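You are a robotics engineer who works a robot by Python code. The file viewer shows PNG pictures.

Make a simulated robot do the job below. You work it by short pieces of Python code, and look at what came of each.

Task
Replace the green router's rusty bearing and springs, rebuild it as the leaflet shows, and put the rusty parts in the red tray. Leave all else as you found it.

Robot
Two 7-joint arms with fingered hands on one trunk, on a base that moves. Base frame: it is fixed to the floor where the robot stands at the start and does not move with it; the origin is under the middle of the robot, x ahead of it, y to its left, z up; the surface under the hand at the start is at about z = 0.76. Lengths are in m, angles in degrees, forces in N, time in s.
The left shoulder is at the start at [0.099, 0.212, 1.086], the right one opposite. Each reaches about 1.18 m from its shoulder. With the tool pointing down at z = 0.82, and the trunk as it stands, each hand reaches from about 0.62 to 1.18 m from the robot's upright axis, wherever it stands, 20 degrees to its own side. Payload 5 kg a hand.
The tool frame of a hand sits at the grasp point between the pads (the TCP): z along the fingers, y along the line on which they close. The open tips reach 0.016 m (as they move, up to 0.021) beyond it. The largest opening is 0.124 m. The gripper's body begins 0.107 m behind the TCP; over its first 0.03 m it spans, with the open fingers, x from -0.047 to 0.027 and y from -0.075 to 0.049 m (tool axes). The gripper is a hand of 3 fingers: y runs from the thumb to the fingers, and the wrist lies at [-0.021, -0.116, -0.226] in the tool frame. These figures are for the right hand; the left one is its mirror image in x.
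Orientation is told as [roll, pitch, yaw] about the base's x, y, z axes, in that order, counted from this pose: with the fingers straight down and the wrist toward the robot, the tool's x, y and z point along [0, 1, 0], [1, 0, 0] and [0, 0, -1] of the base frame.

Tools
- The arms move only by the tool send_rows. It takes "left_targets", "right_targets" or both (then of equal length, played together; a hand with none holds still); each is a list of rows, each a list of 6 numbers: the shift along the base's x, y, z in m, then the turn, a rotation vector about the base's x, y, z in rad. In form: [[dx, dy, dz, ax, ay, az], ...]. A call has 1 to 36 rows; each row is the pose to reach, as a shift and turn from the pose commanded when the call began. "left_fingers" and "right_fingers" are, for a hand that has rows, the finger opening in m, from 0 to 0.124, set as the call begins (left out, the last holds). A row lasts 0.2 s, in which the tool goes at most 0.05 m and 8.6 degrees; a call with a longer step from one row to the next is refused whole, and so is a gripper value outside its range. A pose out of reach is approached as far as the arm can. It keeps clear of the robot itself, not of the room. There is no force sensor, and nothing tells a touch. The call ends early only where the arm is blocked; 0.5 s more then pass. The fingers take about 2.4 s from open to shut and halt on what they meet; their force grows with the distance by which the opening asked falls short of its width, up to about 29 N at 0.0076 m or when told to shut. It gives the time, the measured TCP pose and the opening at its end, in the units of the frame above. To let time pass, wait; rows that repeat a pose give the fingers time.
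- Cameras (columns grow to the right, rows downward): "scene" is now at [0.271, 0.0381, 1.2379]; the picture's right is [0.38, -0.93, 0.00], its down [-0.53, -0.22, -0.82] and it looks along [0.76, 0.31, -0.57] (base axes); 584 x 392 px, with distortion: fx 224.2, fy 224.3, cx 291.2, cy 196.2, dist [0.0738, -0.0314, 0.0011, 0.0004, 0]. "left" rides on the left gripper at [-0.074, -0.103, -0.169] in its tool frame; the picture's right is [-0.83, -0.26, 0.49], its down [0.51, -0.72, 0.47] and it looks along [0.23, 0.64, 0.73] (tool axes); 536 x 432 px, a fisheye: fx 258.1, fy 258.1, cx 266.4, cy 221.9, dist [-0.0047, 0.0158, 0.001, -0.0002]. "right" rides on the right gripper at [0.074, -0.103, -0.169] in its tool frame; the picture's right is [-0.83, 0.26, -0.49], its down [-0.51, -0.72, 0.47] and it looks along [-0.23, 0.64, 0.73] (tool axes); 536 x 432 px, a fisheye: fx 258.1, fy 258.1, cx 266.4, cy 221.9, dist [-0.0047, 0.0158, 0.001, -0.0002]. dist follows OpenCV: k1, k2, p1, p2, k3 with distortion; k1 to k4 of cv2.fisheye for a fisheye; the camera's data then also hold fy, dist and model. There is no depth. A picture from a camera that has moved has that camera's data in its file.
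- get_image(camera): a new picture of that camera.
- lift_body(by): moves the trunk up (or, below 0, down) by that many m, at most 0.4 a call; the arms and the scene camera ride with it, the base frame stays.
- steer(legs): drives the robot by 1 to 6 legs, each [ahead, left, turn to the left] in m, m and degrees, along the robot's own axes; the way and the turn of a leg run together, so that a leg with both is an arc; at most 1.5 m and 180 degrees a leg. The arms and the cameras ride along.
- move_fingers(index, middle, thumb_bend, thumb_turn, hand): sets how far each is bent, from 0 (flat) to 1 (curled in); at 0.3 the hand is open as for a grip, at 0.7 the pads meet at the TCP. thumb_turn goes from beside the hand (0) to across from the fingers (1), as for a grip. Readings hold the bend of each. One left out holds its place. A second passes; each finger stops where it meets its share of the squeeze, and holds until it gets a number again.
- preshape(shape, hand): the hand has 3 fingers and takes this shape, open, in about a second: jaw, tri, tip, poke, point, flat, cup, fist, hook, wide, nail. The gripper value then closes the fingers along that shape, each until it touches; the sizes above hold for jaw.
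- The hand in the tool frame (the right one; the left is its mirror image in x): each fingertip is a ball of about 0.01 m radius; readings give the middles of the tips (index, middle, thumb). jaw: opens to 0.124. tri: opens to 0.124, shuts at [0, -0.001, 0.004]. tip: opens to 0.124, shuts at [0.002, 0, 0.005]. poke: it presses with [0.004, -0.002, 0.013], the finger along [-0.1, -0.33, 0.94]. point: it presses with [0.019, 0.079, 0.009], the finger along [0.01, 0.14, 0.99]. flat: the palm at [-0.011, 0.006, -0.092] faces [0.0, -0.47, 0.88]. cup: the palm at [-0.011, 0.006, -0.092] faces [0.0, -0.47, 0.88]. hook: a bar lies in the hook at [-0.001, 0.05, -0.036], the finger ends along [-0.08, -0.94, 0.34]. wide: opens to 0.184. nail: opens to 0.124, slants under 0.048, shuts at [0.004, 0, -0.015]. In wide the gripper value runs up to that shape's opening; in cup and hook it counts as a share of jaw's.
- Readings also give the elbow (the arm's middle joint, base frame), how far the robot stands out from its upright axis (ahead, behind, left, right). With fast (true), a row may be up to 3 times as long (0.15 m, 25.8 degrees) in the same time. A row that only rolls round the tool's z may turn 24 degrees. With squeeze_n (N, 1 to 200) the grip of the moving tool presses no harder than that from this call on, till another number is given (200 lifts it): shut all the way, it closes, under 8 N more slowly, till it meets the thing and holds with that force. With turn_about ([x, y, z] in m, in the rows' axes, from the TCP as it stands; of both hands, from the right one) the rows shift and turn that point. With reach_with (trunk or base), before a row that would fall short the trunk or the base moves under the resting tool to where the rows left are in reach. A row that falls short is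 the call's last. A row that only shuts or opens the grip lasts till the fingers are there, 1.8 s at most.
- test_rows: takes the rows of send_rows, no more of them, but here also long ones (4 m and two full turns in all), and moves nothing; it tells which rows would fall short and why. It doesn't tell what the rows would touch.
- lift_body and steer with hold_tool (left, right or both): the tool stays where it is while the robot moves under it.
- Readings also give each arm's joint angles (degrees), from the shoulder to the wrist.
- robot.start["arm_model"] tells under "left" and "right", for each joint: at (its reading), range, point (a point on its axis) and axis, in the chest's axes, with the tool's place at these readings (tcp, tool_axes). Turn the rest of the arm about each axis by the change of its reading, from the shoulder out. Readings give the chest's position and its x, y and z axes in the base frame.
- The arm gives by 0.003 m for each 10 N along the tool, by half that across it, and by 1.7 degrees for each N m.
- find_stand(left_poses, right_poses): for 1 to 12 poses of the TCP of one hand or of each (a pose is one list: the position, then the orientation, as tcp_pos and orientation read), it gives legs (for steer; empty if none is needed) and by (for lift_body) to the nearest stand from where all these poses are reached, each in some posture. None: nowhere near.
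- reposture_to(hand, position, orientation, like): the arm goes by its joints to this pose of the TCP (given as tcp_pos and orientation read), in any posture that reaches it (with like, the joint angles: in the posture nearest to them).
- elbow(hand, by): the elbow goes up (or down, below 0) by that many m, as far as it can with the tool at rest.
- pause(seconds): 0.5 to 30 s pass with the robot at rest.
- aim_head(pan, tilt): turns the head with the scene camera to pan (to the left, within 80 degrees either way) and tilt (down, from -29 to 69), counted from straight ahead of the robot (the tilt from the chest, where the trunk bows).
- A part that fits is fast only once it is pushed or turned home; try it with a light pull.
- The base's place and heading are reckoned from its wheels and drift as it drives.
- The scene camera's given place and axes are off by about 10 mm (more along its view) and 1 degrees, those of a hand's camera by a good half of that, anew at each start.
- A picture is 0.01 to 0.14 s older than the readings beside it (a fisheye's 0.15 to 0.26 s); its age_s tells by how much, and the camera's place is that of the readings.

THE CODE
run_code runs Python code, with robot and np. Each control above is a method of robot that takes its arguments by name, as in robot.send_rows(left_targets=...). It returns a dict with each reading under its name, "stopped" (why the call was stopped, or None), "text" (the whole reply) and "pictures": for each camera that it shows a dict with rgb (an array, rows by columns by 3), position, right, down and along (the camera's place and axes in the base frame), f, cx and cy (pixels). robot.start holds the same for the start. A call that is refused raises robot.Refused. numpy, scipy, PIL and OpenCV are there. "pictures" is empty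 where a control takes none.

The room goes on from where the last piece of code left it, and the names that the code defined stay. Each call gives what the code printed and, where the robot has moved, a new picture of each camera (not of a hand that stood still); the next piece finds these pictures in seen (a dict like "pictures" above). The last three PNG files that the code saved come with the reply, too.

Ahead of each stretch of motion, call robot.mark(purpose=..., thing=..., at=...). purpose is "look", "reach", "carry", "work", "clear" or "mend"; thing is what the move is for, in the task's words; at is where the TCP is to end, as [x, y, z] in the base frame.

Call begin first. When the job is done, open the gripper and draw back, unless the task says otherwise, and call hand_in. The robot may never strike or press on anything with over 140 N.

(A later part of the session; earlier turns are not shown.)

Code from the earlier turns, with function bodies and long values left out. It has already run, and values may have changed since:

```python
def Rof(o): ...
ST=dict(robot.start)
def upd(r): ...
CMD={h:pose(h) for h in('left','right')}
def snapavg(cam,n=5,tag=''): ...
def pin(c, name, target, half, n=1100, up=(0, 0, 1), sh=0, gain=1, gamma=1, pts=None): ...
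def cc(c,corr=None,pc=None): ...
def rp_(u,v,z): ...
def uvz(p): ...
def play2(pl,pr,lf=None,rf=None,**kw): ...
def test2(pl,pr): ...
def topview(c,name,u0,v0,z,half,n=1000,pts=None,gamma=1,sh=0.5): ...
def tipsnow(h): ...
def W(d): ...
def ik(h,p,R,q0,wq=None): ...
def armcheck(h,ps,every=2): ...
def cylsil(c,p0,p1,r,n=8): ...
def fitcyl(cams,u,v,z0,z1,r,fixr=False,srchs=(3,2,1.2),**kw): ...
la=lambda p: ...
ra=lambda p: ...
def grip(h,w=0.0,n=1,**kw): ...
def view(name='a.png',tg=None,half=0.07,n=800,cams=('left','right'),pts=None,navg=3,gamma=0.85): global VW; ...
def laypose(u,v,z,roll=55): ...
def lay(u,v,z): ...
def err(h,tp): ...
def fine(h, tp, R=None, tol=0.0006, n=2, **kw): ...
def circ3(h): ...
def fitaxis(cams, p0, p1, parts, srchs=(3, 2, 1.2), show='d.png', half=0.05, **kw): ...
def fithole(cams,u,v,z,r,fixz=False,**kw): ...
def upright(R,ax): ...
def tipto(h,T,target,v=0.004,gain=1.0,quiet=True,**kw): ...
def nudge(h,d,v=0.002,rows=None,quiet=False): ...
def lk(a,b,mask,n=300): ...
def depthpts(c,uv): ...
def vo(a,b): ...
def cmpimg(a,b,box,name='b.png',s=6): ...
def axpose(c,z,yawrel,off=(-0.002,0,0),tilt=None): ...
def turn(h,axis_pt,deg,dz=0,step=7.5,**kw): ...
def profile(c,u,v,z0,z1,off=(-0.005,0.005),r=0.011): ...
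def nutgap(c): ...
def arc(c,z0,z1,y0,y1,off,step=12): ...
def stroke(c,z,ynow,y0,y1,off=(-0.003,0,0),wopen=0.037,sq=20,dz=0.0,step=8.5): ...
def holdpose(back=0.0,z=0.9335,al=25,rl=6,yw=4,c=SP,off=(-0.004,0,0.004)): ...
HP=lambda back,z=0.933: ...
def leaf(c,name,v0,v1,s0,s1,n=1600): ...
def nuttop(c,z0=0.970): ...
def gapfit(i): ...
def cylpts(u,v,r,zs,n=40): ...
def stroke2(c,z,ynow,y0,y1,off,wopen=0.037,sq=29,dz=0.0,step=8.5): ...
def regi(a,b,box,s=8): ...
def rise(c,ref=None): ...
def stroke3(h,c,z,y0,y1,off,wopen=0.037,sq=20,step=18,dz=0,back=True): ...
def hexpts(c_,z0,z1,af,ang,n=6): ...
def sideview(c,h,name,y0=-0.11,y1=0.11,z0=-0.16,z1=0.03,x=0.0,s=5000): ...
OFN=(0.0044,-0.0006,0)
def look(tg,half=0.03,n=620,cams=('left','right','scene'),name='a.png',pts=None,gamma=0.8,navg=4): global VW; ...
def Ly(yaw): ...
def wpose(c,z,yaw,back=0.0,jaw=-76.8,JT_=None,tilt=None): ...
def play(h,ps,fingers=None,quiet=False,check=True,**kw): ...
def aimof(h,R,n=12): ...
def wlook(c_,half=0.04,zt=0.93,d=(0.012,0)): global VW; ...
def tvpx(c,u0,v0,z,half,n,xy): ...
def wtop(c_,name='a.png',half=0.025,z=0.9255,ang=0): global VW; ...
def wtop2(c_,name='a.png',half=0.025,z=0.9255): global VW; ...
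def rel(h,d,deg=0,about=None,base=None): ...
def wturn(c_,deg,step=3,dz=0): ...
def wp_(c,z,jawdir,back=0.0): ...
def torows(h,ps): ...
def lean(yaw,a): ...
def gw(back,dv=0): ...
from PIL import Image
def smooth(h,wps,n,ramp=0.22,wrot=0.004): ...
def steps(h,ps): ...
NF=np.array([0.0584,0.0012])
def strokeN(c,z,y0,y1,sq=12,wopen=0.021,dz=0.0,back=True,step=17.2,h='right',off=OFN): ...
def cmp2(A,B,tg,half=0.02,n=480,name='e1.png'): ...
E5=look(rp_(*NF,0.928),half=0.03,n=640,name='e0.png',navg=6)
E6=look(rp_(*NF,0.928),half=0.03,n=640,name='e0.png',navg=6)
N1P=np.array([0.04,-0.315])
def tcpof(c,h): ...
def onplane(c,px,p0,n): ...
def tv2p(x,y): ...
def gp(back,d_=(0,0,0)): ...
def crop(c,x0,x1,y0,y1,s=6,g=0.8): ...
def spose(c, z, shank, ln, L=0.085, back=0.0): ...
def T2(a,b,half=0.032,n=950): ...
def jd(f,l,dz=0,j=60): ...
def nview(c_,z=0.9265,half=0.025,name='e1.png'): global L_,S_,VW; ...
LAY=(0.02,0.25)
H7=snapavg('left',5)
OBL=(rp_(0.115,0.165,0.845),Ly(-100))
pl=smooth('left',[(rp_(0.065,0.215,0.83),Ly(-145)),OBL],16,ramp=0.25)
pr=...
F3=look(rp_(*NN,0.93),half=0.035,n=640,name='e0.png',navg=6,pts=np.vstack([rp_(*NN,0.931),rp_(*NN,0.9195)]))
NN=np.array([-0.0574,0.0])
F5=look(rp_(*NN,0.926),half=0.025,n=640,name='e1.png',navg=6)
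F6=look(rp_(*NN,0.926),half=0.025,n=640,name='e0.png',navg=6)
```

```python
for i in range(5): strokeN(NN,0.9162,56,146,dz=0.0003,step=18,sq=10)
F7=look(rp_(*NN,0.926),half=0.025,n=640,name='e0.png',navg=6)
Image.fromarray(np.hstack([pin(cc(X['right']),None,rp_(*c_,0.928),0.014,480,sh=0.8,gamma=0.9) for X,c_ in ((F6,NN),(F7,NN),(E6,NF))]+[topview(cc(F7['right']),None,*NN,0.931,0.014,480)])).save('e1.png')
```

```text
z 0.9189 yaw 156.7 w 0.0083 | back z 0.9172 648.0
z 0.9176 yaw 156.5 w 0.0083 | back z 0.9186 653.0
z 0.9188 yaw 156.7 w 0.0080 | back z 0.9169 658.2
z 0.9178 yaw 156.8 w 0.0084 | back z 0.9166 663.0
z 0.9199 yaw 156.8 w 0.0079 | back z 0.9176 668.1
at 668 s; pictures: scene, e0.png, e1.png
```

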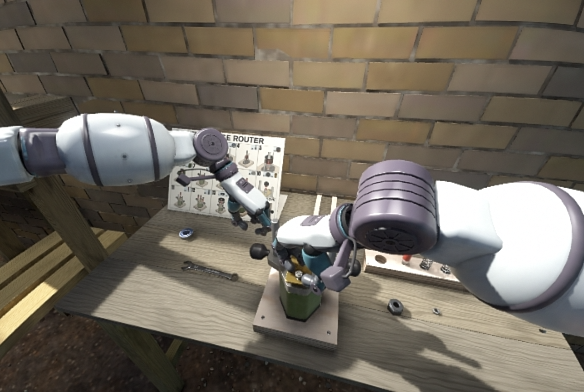

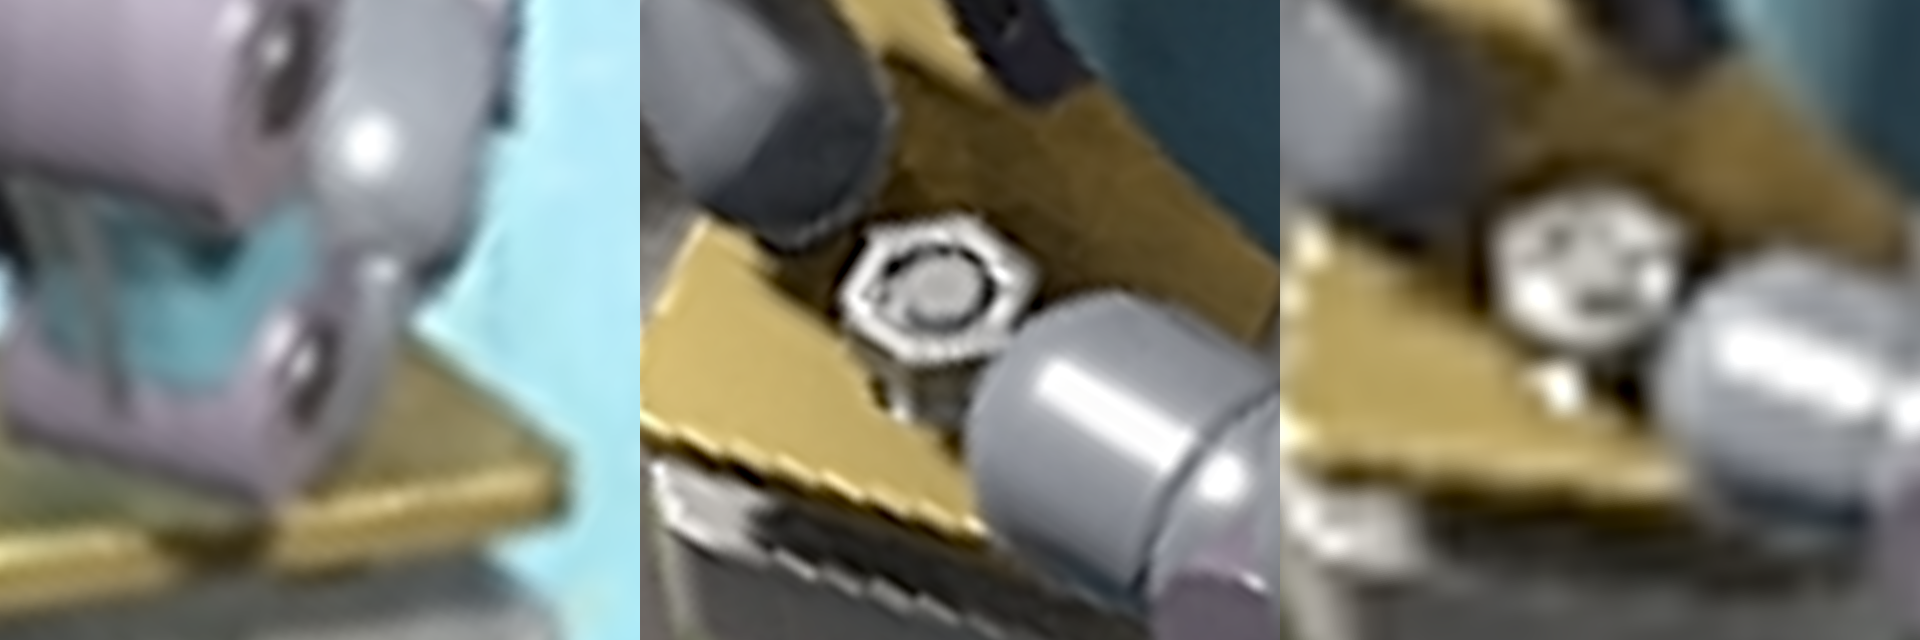

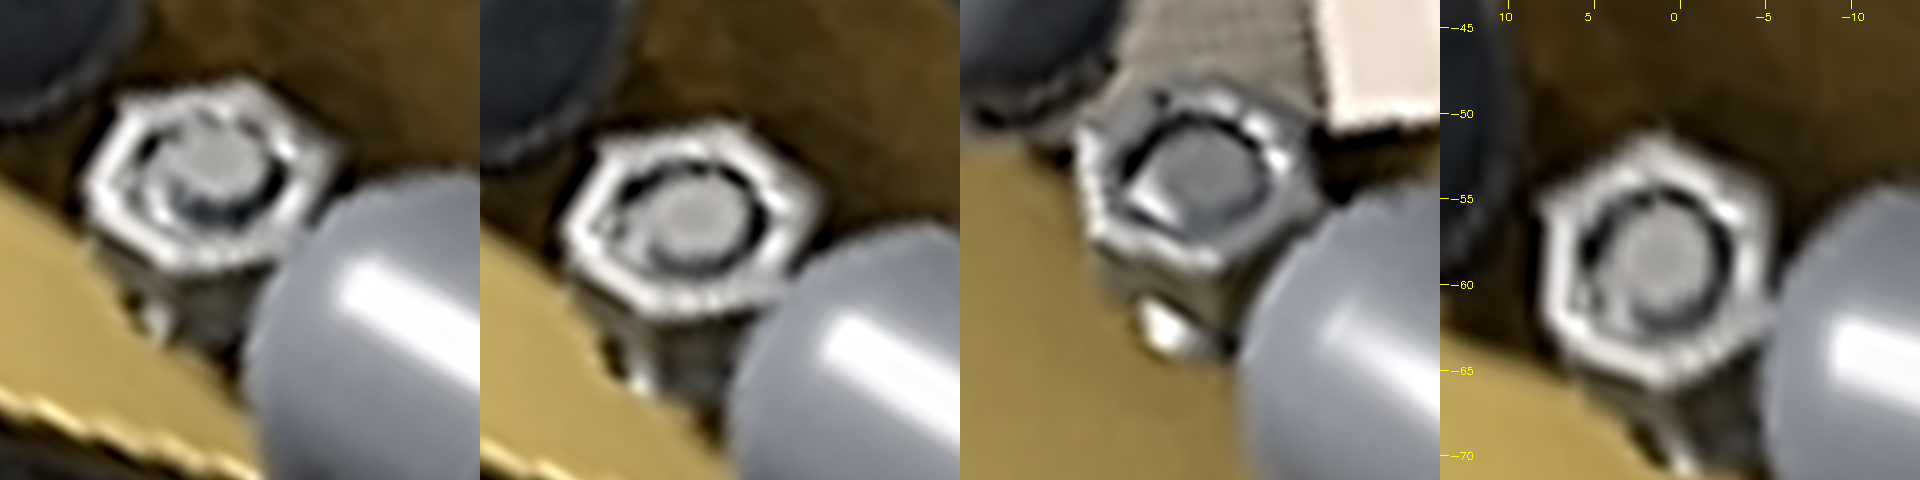

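```python
NN=np.array([-0.0576,0.0006])
play('right',arc(NN,0.9165,0.9148,56,90,OFN,17),quiet=True)
robot.mark(purpose='carry',thing='near nut',at=[float(x) for x in axpose(NN,0.936,125,OFN)[0]])
play('right',[CMD['right']]*2+arc(NN,0.9148,0.9153,90,124,OFN,17)+[axpose(NN,z,124,OFN) for z in (0.920,0.928,0.937)],fingers=0,squeeze_n=4)
print(ST['right_fingertips'])
F8=look(rp_(*NN,0.94),half=0.03,n=640,name='e0.png',navg=6)
```

```text
Traceback (most recent call last):
  File "code207", line 3, in <module>
    play('right',arc(NN,0.9165,0.9148,56,90,OFN,17),quiet=True)
    ~~~~^^^^^^^^^^^^^^^^^^^^^^^^^^^^^^^^^^^^^^^^^^^^^^^^^^^^^^^
  File "code129", line 8, in play
    r=_play(h,ps,fingers,quiet,**kw)
  File "code4", line 51, in play
    r=upd(robot.send_rows(**a,**kw))
          ~~~~~~~~~~~~~~~^^^^^^^^^^
Refused: row 1 steps farther than a row can; nothing moved
at 668 s; pictures: scene
```

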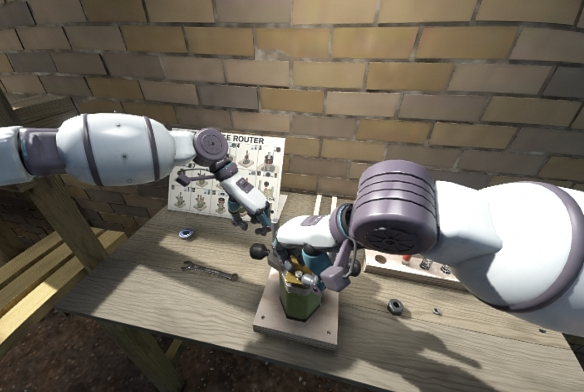

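```python
play('right',arc(NN,0.9165,0.9148,56,90,OFN,8.5),quiet=True)
play('right',[CMD['right']]*2+arc(NN,0.9148,0.9153,90,124,OFN,17)+[axpose(NN,z,124,OFN) for z in (0.920,0.928,0.937)],fingers=0,squeeze_n=4)
print(ST['right_fingertips'])
F8=look(rp_(*NN,0.94),half=0.03,n=640,name='e0.png',navg=6)
```

```text
right [0.5031, 0.1344, 0.9366] [0.1, 0.0, 134.7] w 0.0034 q [111.2, 21.9, -74.4, 110.6, 110.6, -79.0, -47.6] elb [0.5366, -0.3603, 1.0622] t 672.0  
[[0.0064, 0.0088, -0.0144], [-0.0123, -0.005, -0.0611], [0.0032, -0.0136, -0.0165]]
at 672 s; pictures: scene, right, e0.png
```

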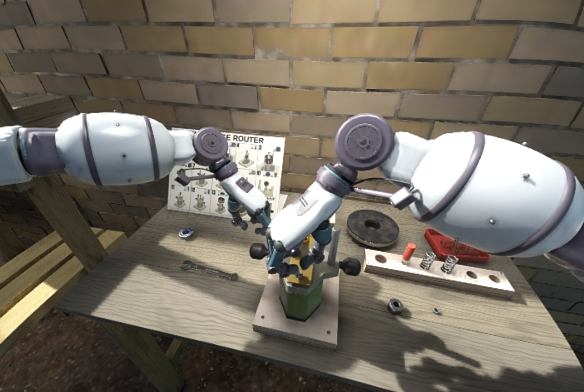

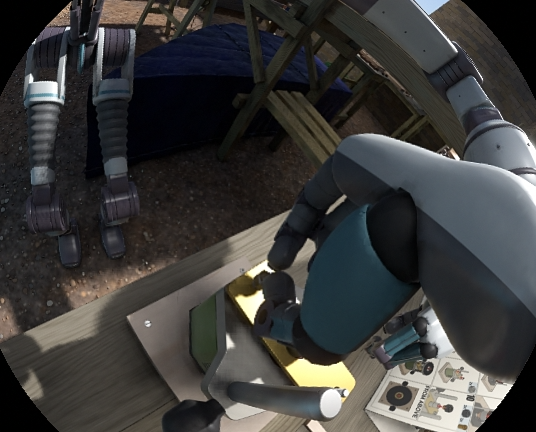

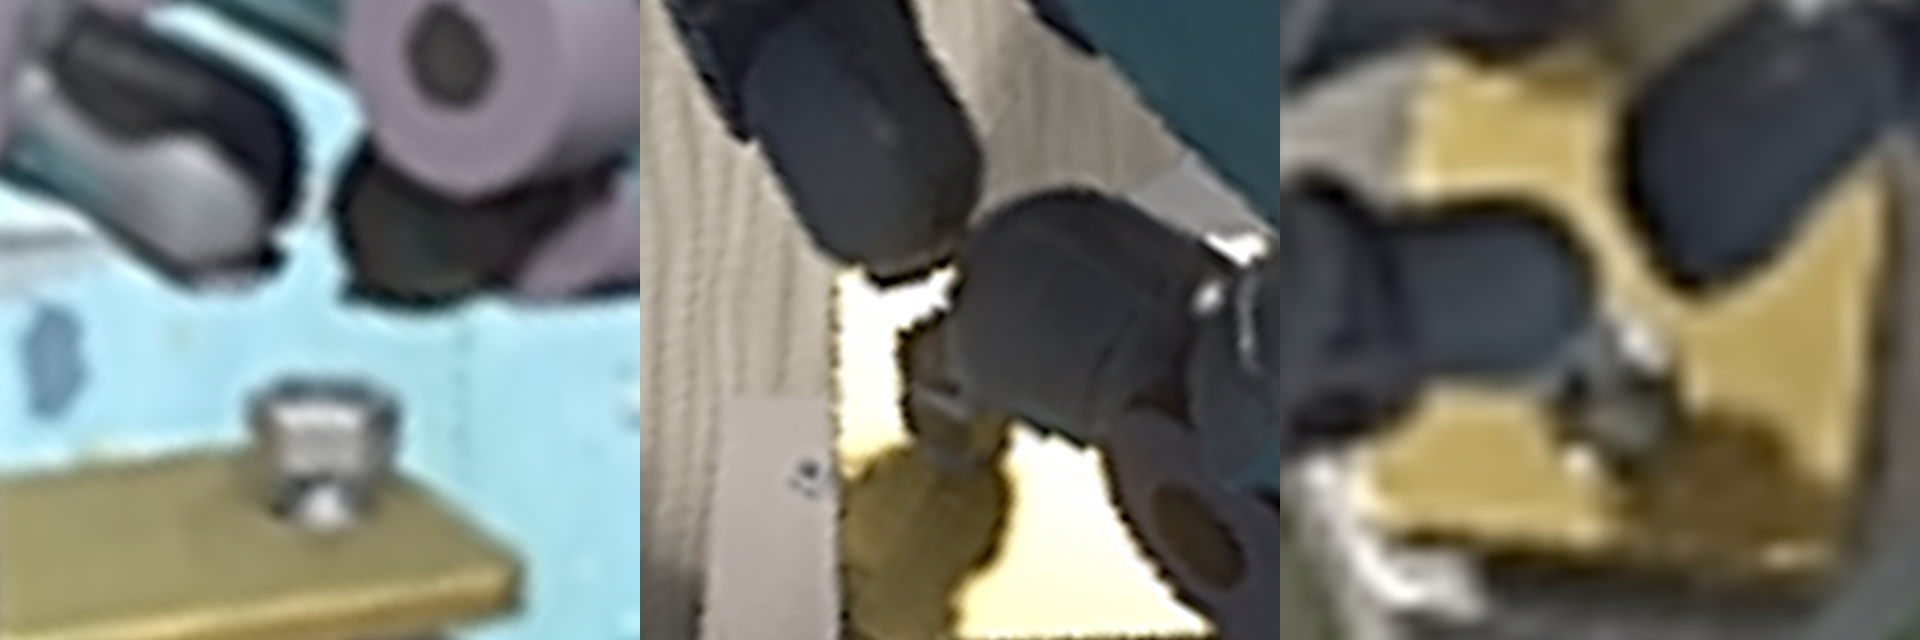

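```python
robot.mark(purpose='work',thing='near nut',at=[float(x) for x in axpose(NN,0.9162,64,OFN)[0]])
play('right',arc(NN,0.937,0.934,124,64,OFN,8.5)+[axpose(NN,z,64,OFN) for z in (0.925,0.918,0.9162)],fingers=0.021,quiet=True)
strokeN(NN,0.9162,64,146,dz=0.0003,step=17,sq=10,back=False)
play('right',[CMD['right']]+arc(NN,0.9165,0.9165,146,86,OFN,15),fingers=0.021,quiet=True)
for i in range(2): strokeN(NN,0.9162,86,146,dz=0.0002,step=15,sq=10)
F9=look(rp_(*NN,0.926),half=0.025,n=640,name='e1.png',navg=6)
robot.mark(purpose='carry',thing='near nut',at=[float(x) for x in axpose(NN,0.936,140,OFN)[0]])
play('right',[axpose(NN,0.9148,86,OFN)],quiet=True)
play('right',[CMD['right']]*2+arc(NN,0.9148,0.9153,86,137,OFN,17)+[axpose(NN,z,137,OFN) for z in (0.920,0.928,0.937)],fingers=0,squeeze_n=4)
print(ST['right_fingertips'])
F8=look(rp_(*NN,0.94),half=0.03,n=640,name='e0.png',navg=6)
```

```text
z 0.9178 yaw 156.8 w 0.0073 | back z 0.9178 676.9
z 0.9161 yaw 157.1 w 0.0073 | back z 0.9184 683.9
z 0.9172 yaw 156.7 w 0.0074 | back z 0.9178 688.5
right [0.502, 0.1362, 0.9371] [0.0, -0.1, 147.6] w 0.0094 q [114.1, 19.5, -77.7, 107.1, 116.7, -82.8, -60.4] elb [0.5462, -0.3389, 1.0796] t 691.9  
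[[0.0064, 0.0132, -0.0154], [-0.0122, -0.0036, -0.0659], [0.0031, -0.0179, -0.0177]]
at 692 s; pictures: scene, right, e1.png, e0.png
```

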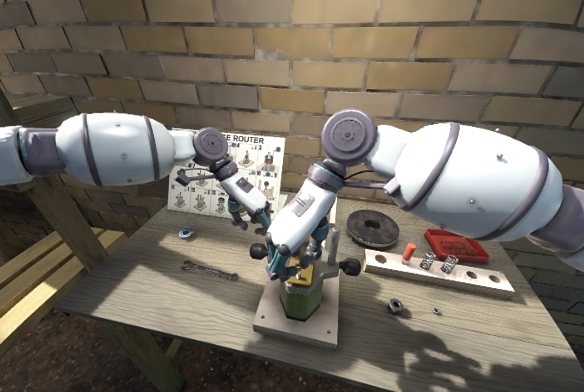

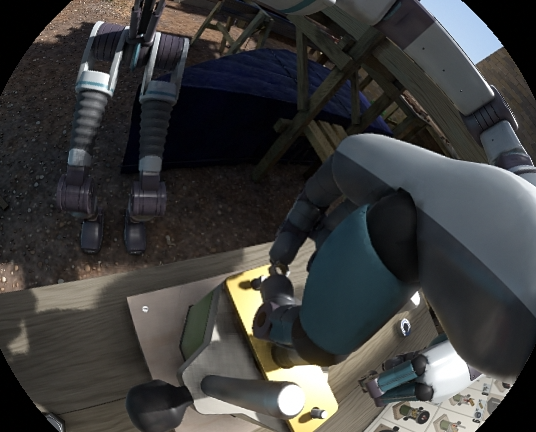

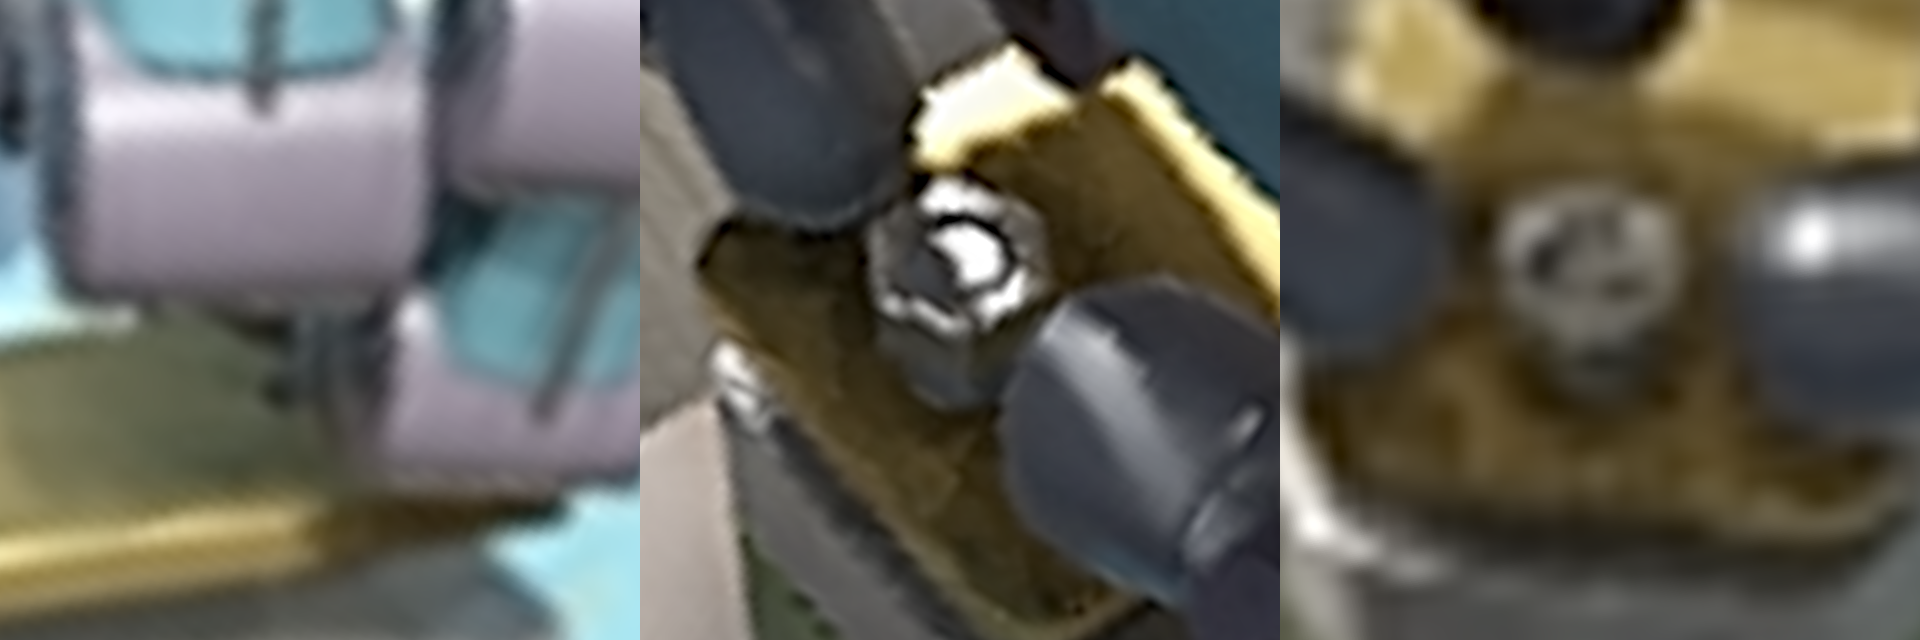

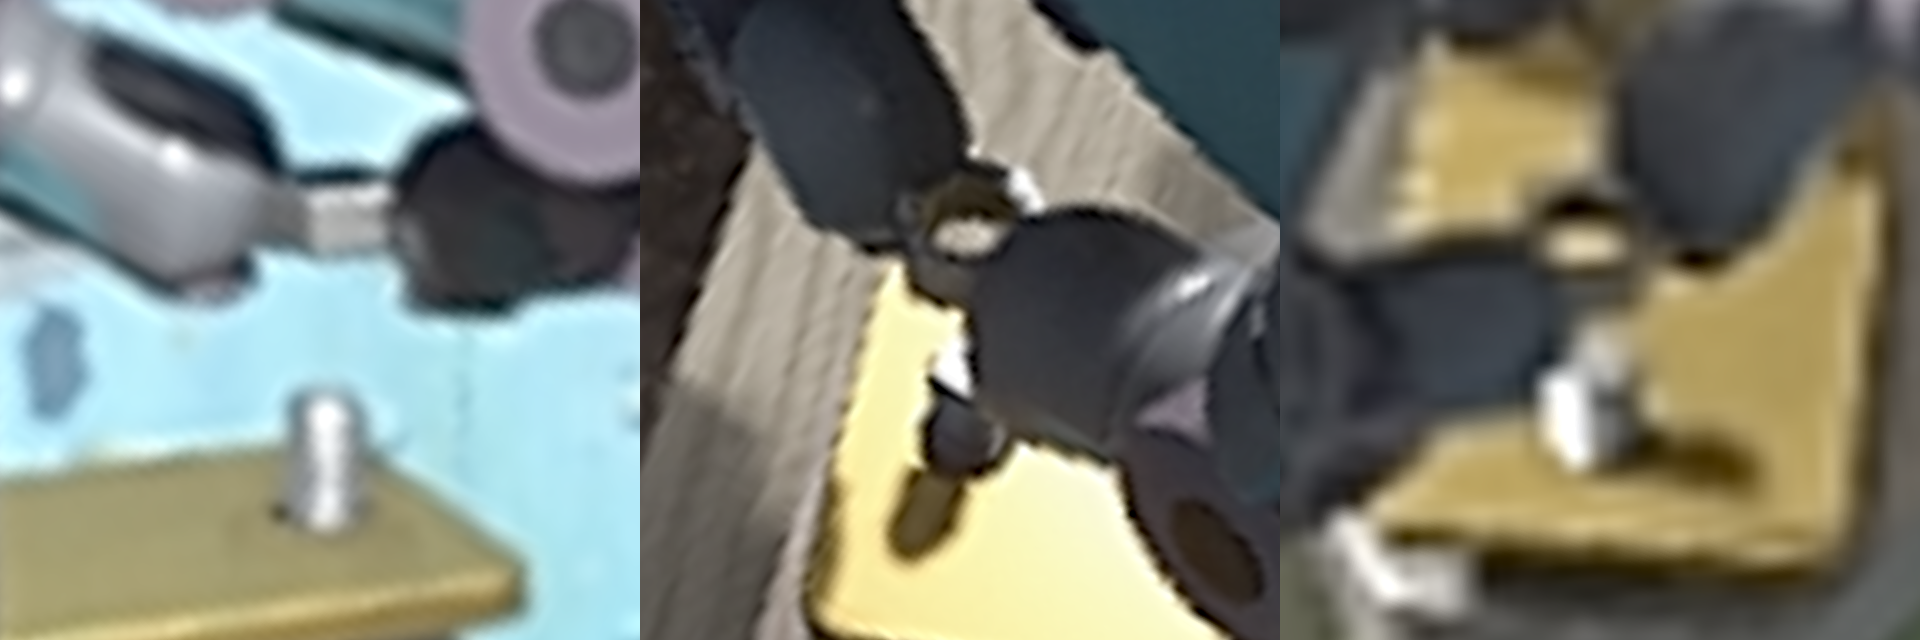

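```python
N2P=np.array([-0.025,-0.32])
ps=smooth('right',[axpose((-0.072,-0.012),0.955,118,OFN),axpose((-0.075,-0.14),0.94,95,OFN),axpose((-0.04,-0.27),0.85,90,OFN),axpose(N2P,0.785,90,OFN),axpose(N2P,0.7568,90,OFN)],20,ramp=0.3)
print(steps('right',ps))
robot.mark(purpose='carry',thing='near nut',at=[float(x) for x in ps[-1][0]])
play('right',ps); print(ST['right_fingertips'])
robot.mark(purpose='clear',thing='near nut',at=[float(x) for x in axpose(N2P,0.85,90,OFN)[0]])
play('right',[CMD['right']]+[axpose(N2P,z,90,OFN) for z in (0.765,0.785,0.81,0.83)],fingers=0.021,quiet=True)
J0=look(rp_(0.0,-0.3,0.765),half=0.09,n=800,name='e1.png',navg=5,cams=('right','scene'),pts=np.array([rp_(*N1P,0.7675),rp_(*N2P,0.7675)]))
J1=look(rp_(0.0,0.0,0.92),half=0.09,n=900,name='e0.png',navg=5,cams=('left','scene'))
```

```text
(np.float64(0.039), np.float64(6.9))
right [0.596, -0.1767, 0.755] [0.2, 0.0, 101.2] w 0.0095 q [98.9, 59.5, -80.5, 111.1, 106.1, -61.8, -59.4] elb [0.3397, -0.6057, 1.0382] t 696.1  
[[0.0054, 0.0142, -0.0144], [-0.0122, -0.0036, -0.0659], [0.0026, -0.0162, -0.0186]]
at 698 s; pictures: scene, right, e1.png, e0.png
```

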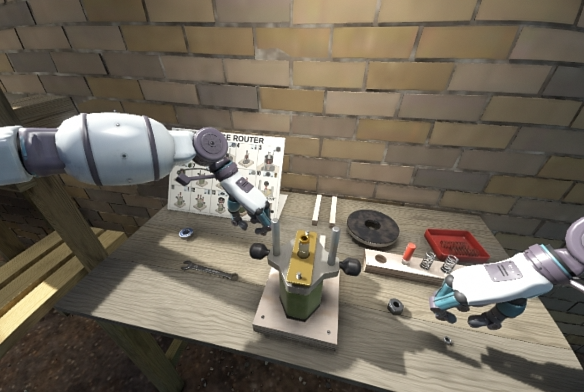

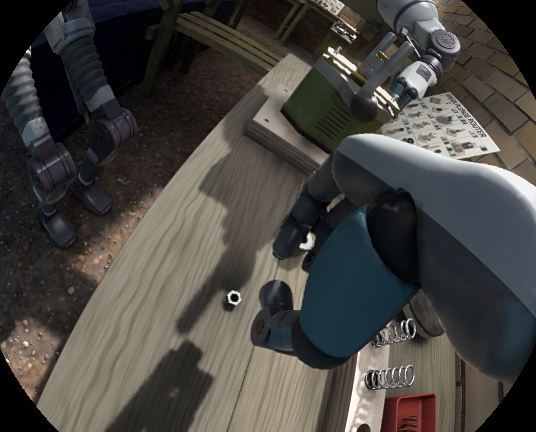

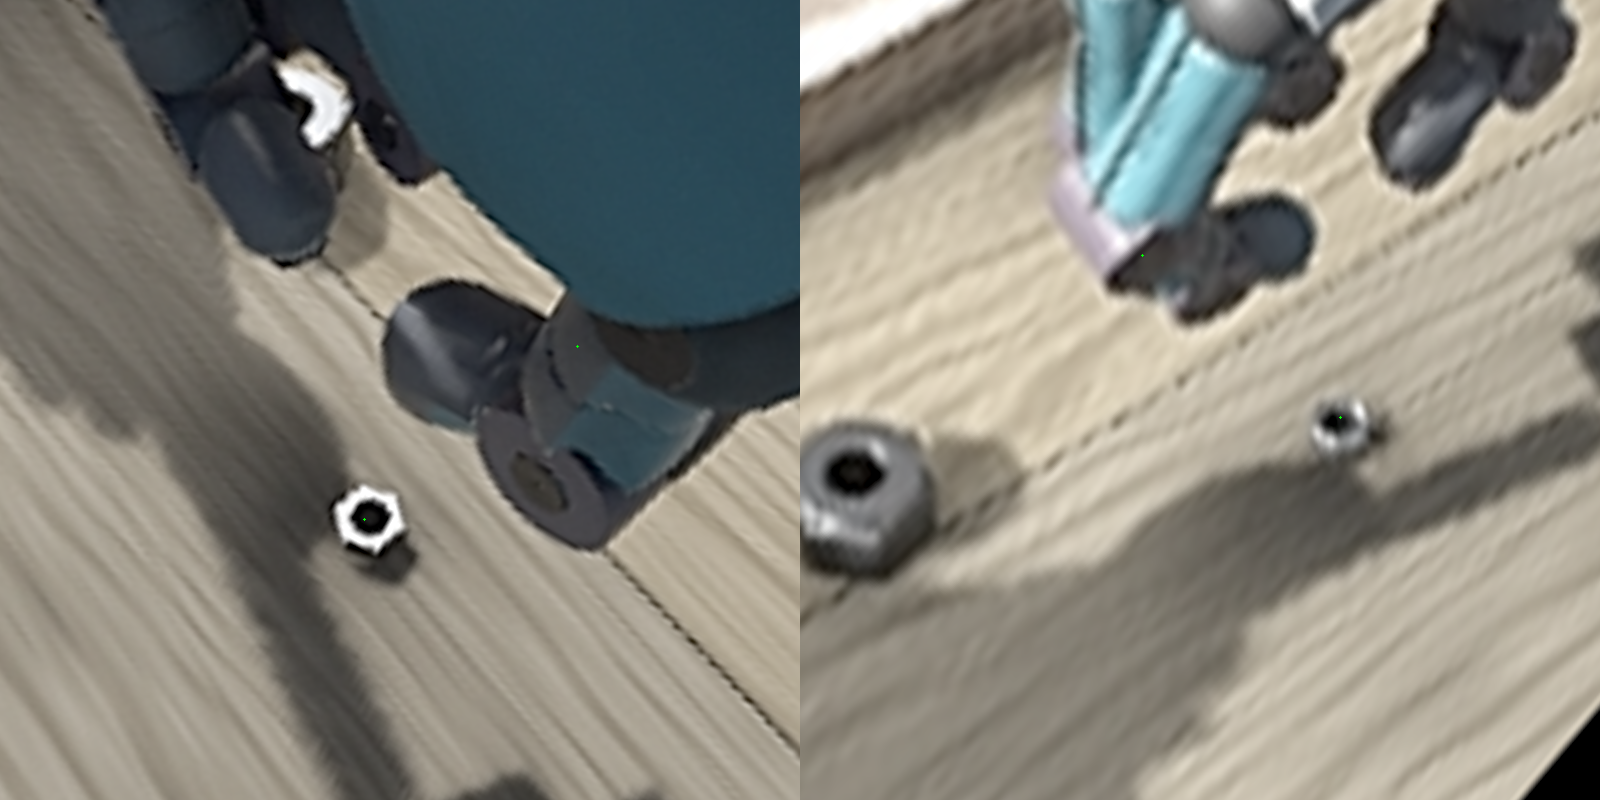

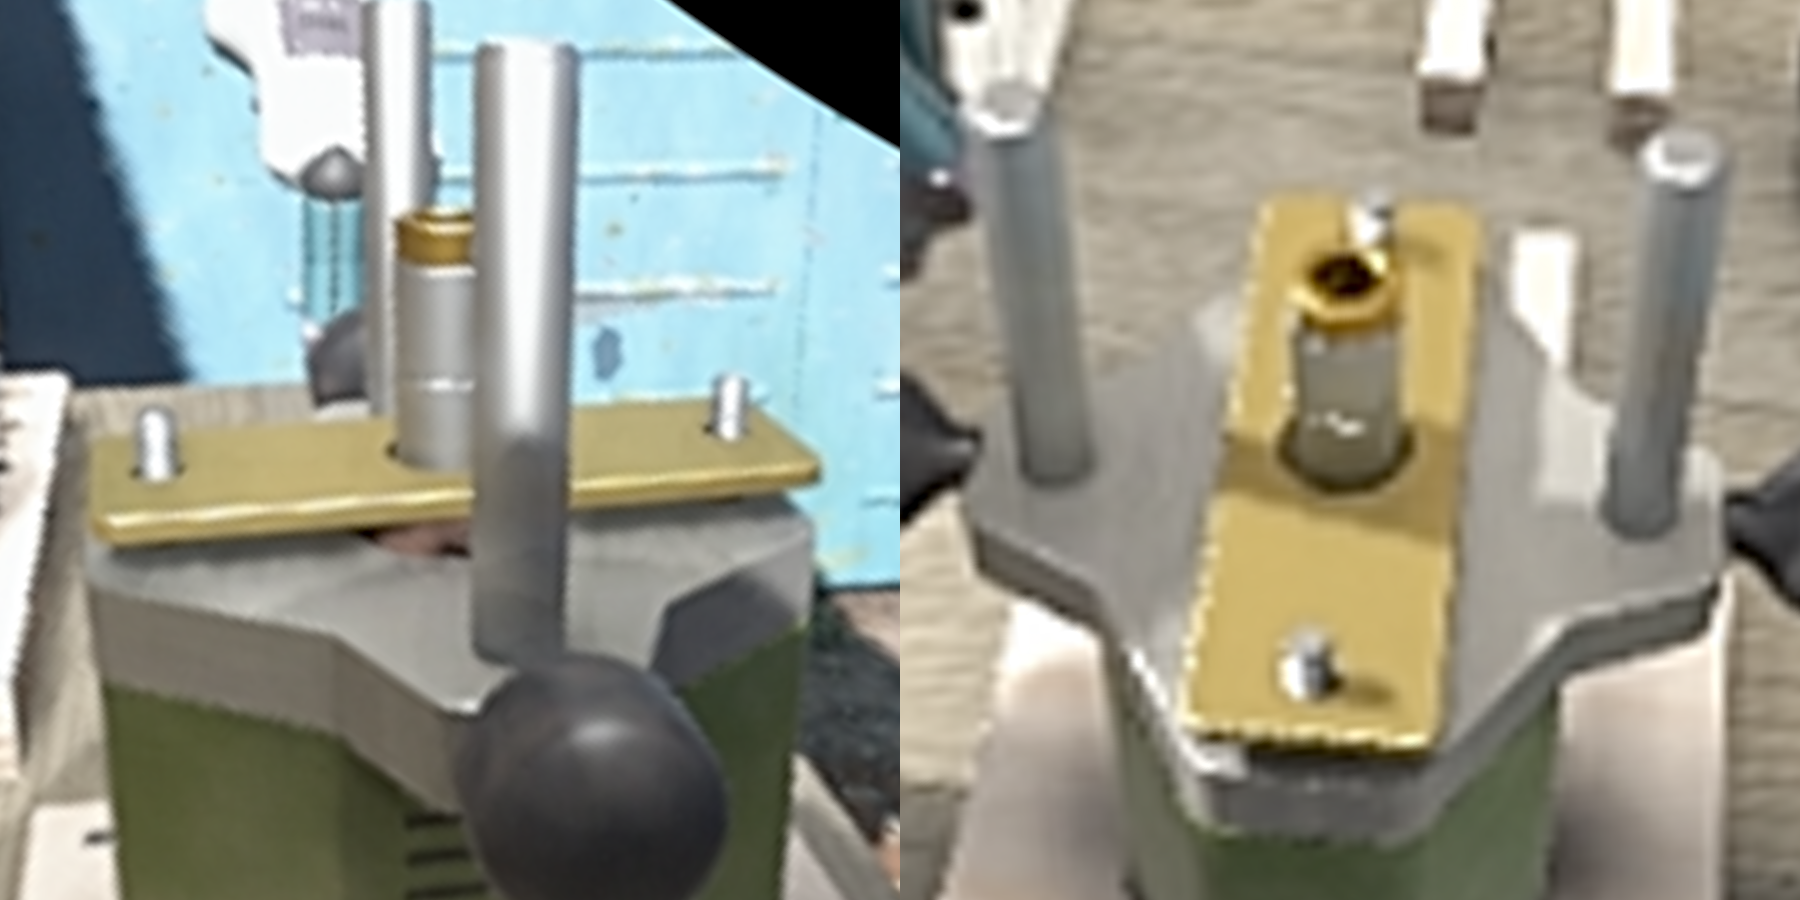

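```python
N2P=np.array([-0.0245,-0.321])
PC=np.array([0.001,0.0012]); PY=1.0
robot.mark(purpose='reach',thing='yellow plate',at=[float(x) for x in rp_(*PC,0.92)])
upd(robot.preshape(shape='wide',hand='right')); print(ST['right_fingertips'],ST['right_gripper_width'])
OFW=(-0.002,0,0)
ps=smooth('right',[axpose((-0.02,-0.27),0.92,50,OFW),axpose((-0.005,-0.16),0.98,12,OFW),axpose((0.0,-0.05),0.985,PY,OFW),axpose(PC,0.955,PY,OFW)],21,ramp=0.25)
print(steps('right',ps)); armcheck('right',ps,5)
for p,R in ps[::2]: print(uvz(p).round(3),uvz(p+R@[0,0.11,-0.01]).round(3),uvz(p+R@[0,-0.11,-0.01]).round(3))
```

```text
[[0.0084, 0.1006, -0.0194], [-0.0157, 0.0981, -0.0164], [-0.0017, -0.0997, -0.0171]] 0.1782
(np.float64(0.03), np.float64(7.2))
[104.  61. -78. 114. 109. -66. -54.] 0.0 elb [-0.35 -0.7   1.07] wr [-0.   -0.44  1.06] tcp [-0.02 -0.32  0.83]
[109.  65. -77. 125.  95. -58. -16.] 0.0 elb [-0.37 -0.71  1.09] wr [-0.06 -0.4   1.12] tcp [-0.02 -0.29  0.9 ]
[116.  53. -75. 135.  68. -73.  46.] 0.0 elb [-0.29 -0.67  1.12] wr [-0.11 -0.28  1.19] tcp [-0.01 -0.21  0.97]
[121.  29. -79. 131.  59. -97.  84.] 0.0 elb [-0.13 -0.53  1.14] wr [-0.12 -0.1   1.21] tcp [-0.   -0.07  0.98]
[ 120.   18.  -82.  127.   54. -100.   91.] 0.0 elb [-0.09 -0.46  1.13] wr [-0.11 -0.02  1.18] tcp [0.   0.   0.96]
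[-0.021 -0.319  0.832] [-0.02  -0.209  0.842] [-0.022 -0.429  0.842]
[-0.022 -0.315  0.849] [-0.008 -0.206  0.859] [-0.036 -0.424  0.859]
[-0.023 -0.3    0.88 ] [ 0.015 -0.197  0.89 ] [-0.062 -0.403  0.89 ]
[-0.022 -0.278  0.91 ] [ 0.041 -0.187  0.92 ] [-0.085 -0.368  0.92 ]
[-0.019 -0.248  0.938] [ 0.065 -0.177  0.948] [-0.102 -0.32   0.948]
[-0.012 -0.206  0.966] [ 0.086 -0.157  0.976] [-0.111 -0.254  0.976]
[-0.005 -0.157  0.98 ] [ 0.102 -0.134  0.99 ] [-0.113 -0.18   0.99 ]
[-0.002 -0.1    0.984] [ 0.108 -0.088  0.994] [-0.111 -0.112  0.994]
[ 0.    -0.043  0.985] [ 0.11  -0.041  0.995] [-0.11  -0.045  0.995]
[ 0.001 -0.007  0.964] [ 0.111 -0.005  0.974] [-0.109 -0.009  0.974]
[0.001 0.003 0.955] [0.111 0.005 0.965] [-0.109  0.001  0.965]
at 699 s; pictures: scene, right
```

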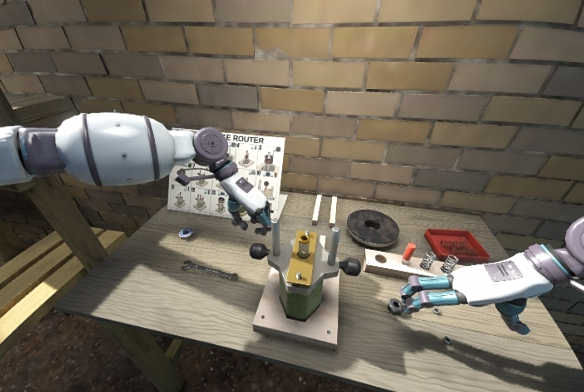

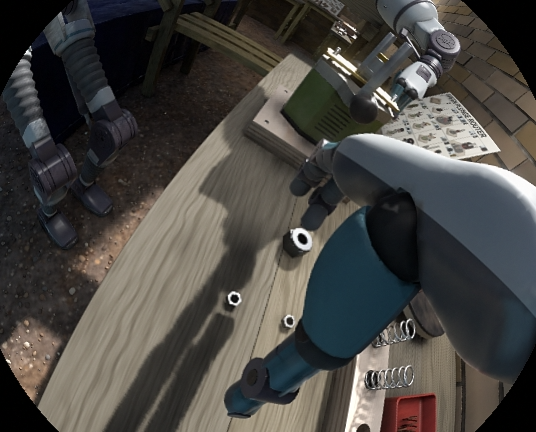

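```python
PY=181.0
ps=smooth('right',[axpose((-0.02,-0.28),0.92,125,OFW),axpose((-0.005,-0.17),0.98,168,OFW),axpose((0.0,-0.05),0.985,PY,OFW),axpose(PC,0.945,PY,OFW)],21,ramp=0.25)
print(steps('right',ps)); armcheck('right',ps,5)
play('right',ps,fingers=0.158); print(ST['right_fingertips'])
tp=tipsnow('right')
J2=look(rp_(0.0,0.0,0.925),half=0.11,n=640,name='e0.png',navg=5,pts=tp)
Image.fromarray(topview(cc(J2['right']),None,0,0,0.9195,0.09,950)).save('e1.png')
print(np.array([uvz(p) for p in tp]))
```

```text
(np.float64(0.032), np.float64(7.5))
[104.  61. -78. 114. 110. -67. -56.] 0.0 elb [-0.35 -0.7   1.07] wr [ 0.   -0.43  1.06] tcp [-0.02 -0.32  0.83]
[110.  52. -75. 110. 119. -86. -72.] 0.0 elb [-0.28 -0.67  1.08] wr [ 0.05 -0.38  1.13] tcp [-0.02 -0.29  0.91]
[ 117.   35.  -75.  103.  125. -105.  -90.] 0.0 elb [-0.17 -0.58  1.11] wr [ 0.1  -0.24  1.2 ] tcp [-0.01 -0.21  0.97]
[ 119.   15.  -77.   95.  124. -112.  -99.] 0.0 elb [-0.08 -0.44  1.12] wr [ 0.12 -0.05  1.21] tcp [-0.   -0.07  0.98]
[ 117.    8.  -79.   90.  121. -110. -101.] 0.0 elb [-0.06 -0.38  1.1 ] wr [0.12 0.02 1.17] tcp [ 0.   -0.    0.94]
right [0.5578, 0.1394, 0.9435] [0.1, -0.1, -168.1] w 0.1571 q [124.3, 8.4, -88.7, 89.7, 126.7, -103.4, -105.6] elb [0.568, -0.2468, 1.1591] t 704.0  
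[[0.0081, 0.089, -0.0075], [-0.0168, 0.0891, -0.0066], [-0.0013, -0.0891, -0.0081]]
[[-0.0882 -0.0113  0.9512]
 [-0.0889  0.0136  0.9502]
 [ 0.0896  0.0021  0.9514]]
at 704 s; pictures: scene, right, e0.png, e1.png
```

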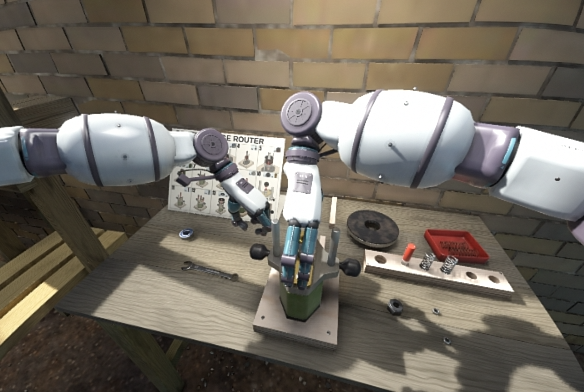

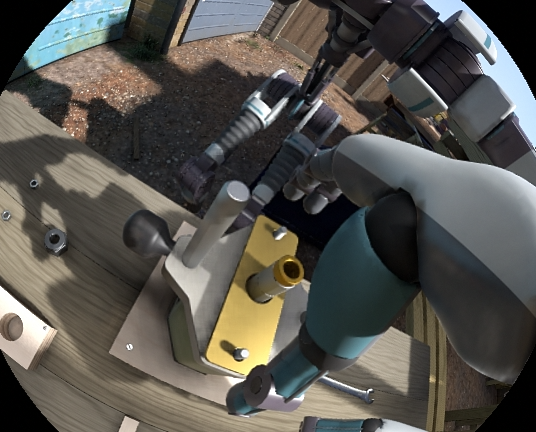

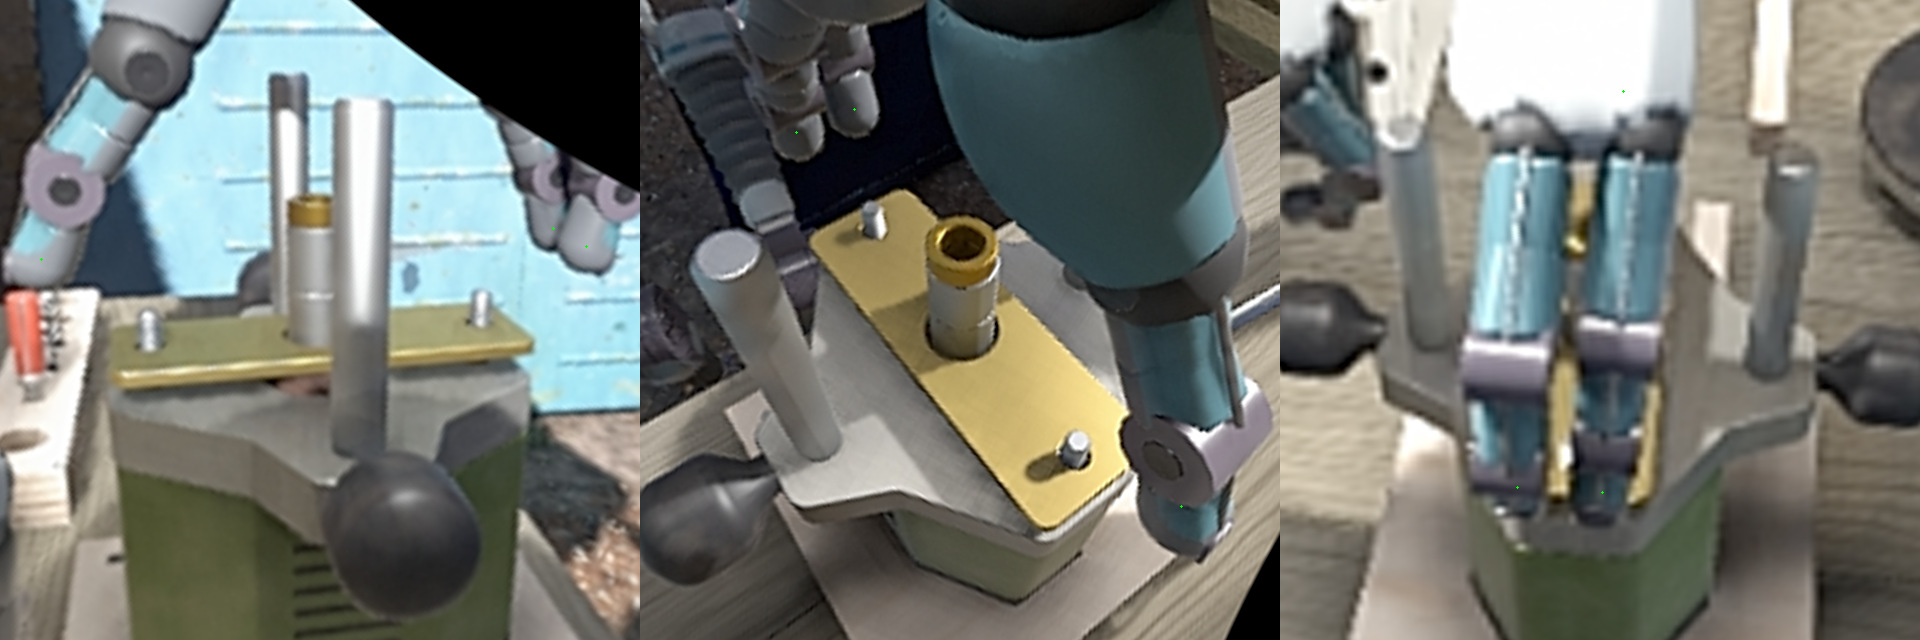

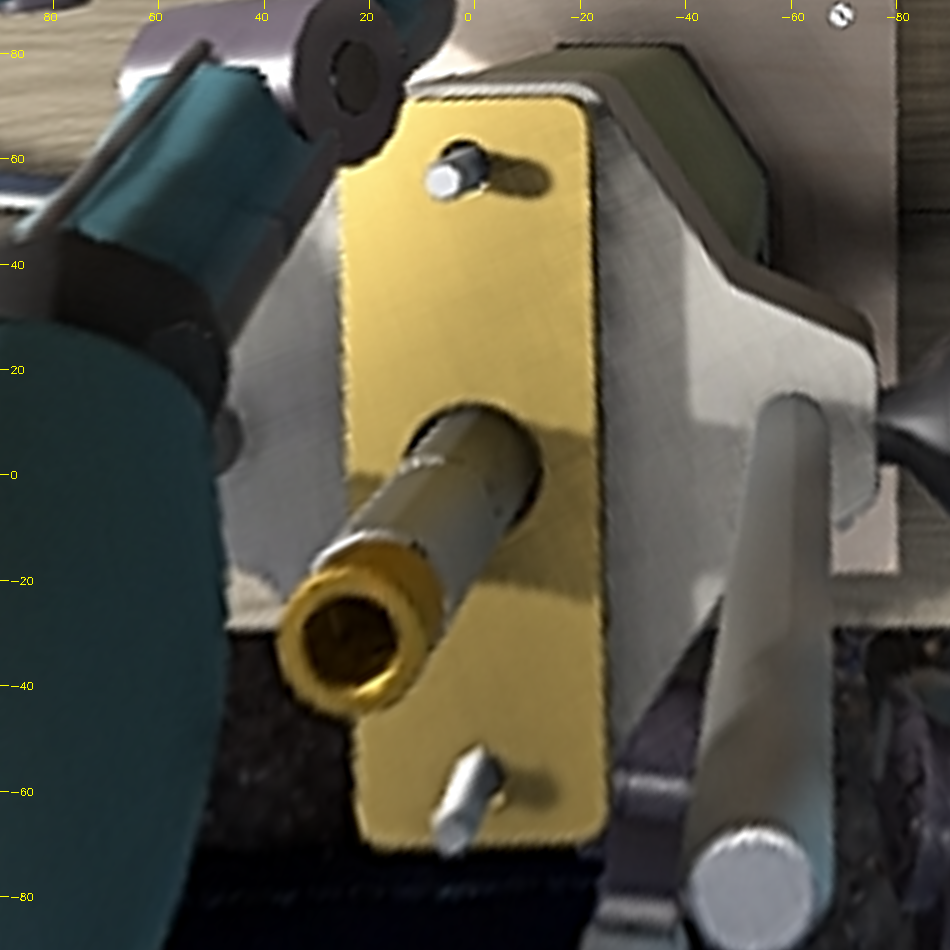

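```python
PC=np.array([0.0006,0.0005]); PY=181.4; OFW=(-0.003,0,0)
play('right',[axpose(PC,z,PY,OFW) for z in (0.936,0.924,0.917,0.914)],quiet=True)
grip('right',0.0,n=1,squeeze_n=16)
tp=tipsnow('right'); print(np.array([uvz(p) for p in tp]))
J3=look(rp_(0.0,0.0,0.92),half=0.1,n=950,name='e0.png',navg=5,pts=tp,cams=('left','right'))
```

```text
right [0.5586, 0.1392, 0.9163] [0.0, -0.3, -167.6] w 0.1379 q [122.0, 8.4, -89.5, 89.9, 124.3, -102.8, -106.6] elb [0.5655, -0.2494, 1.1384] t 707.0  
[[0.0081, 0.0785, -0.0002], [-0.016, 0.0772, 0.0018], [0.0002, -0.0795, -0.0022]] give [0.5 1.  2.3]
[[-0.0769 -0.0121  0.9169]
 [-0.0763  0.012   0.9149]
 [ 0.0808  0.0007  0.9181]]
at 707 s; pictures: scene, right, e0.png
```

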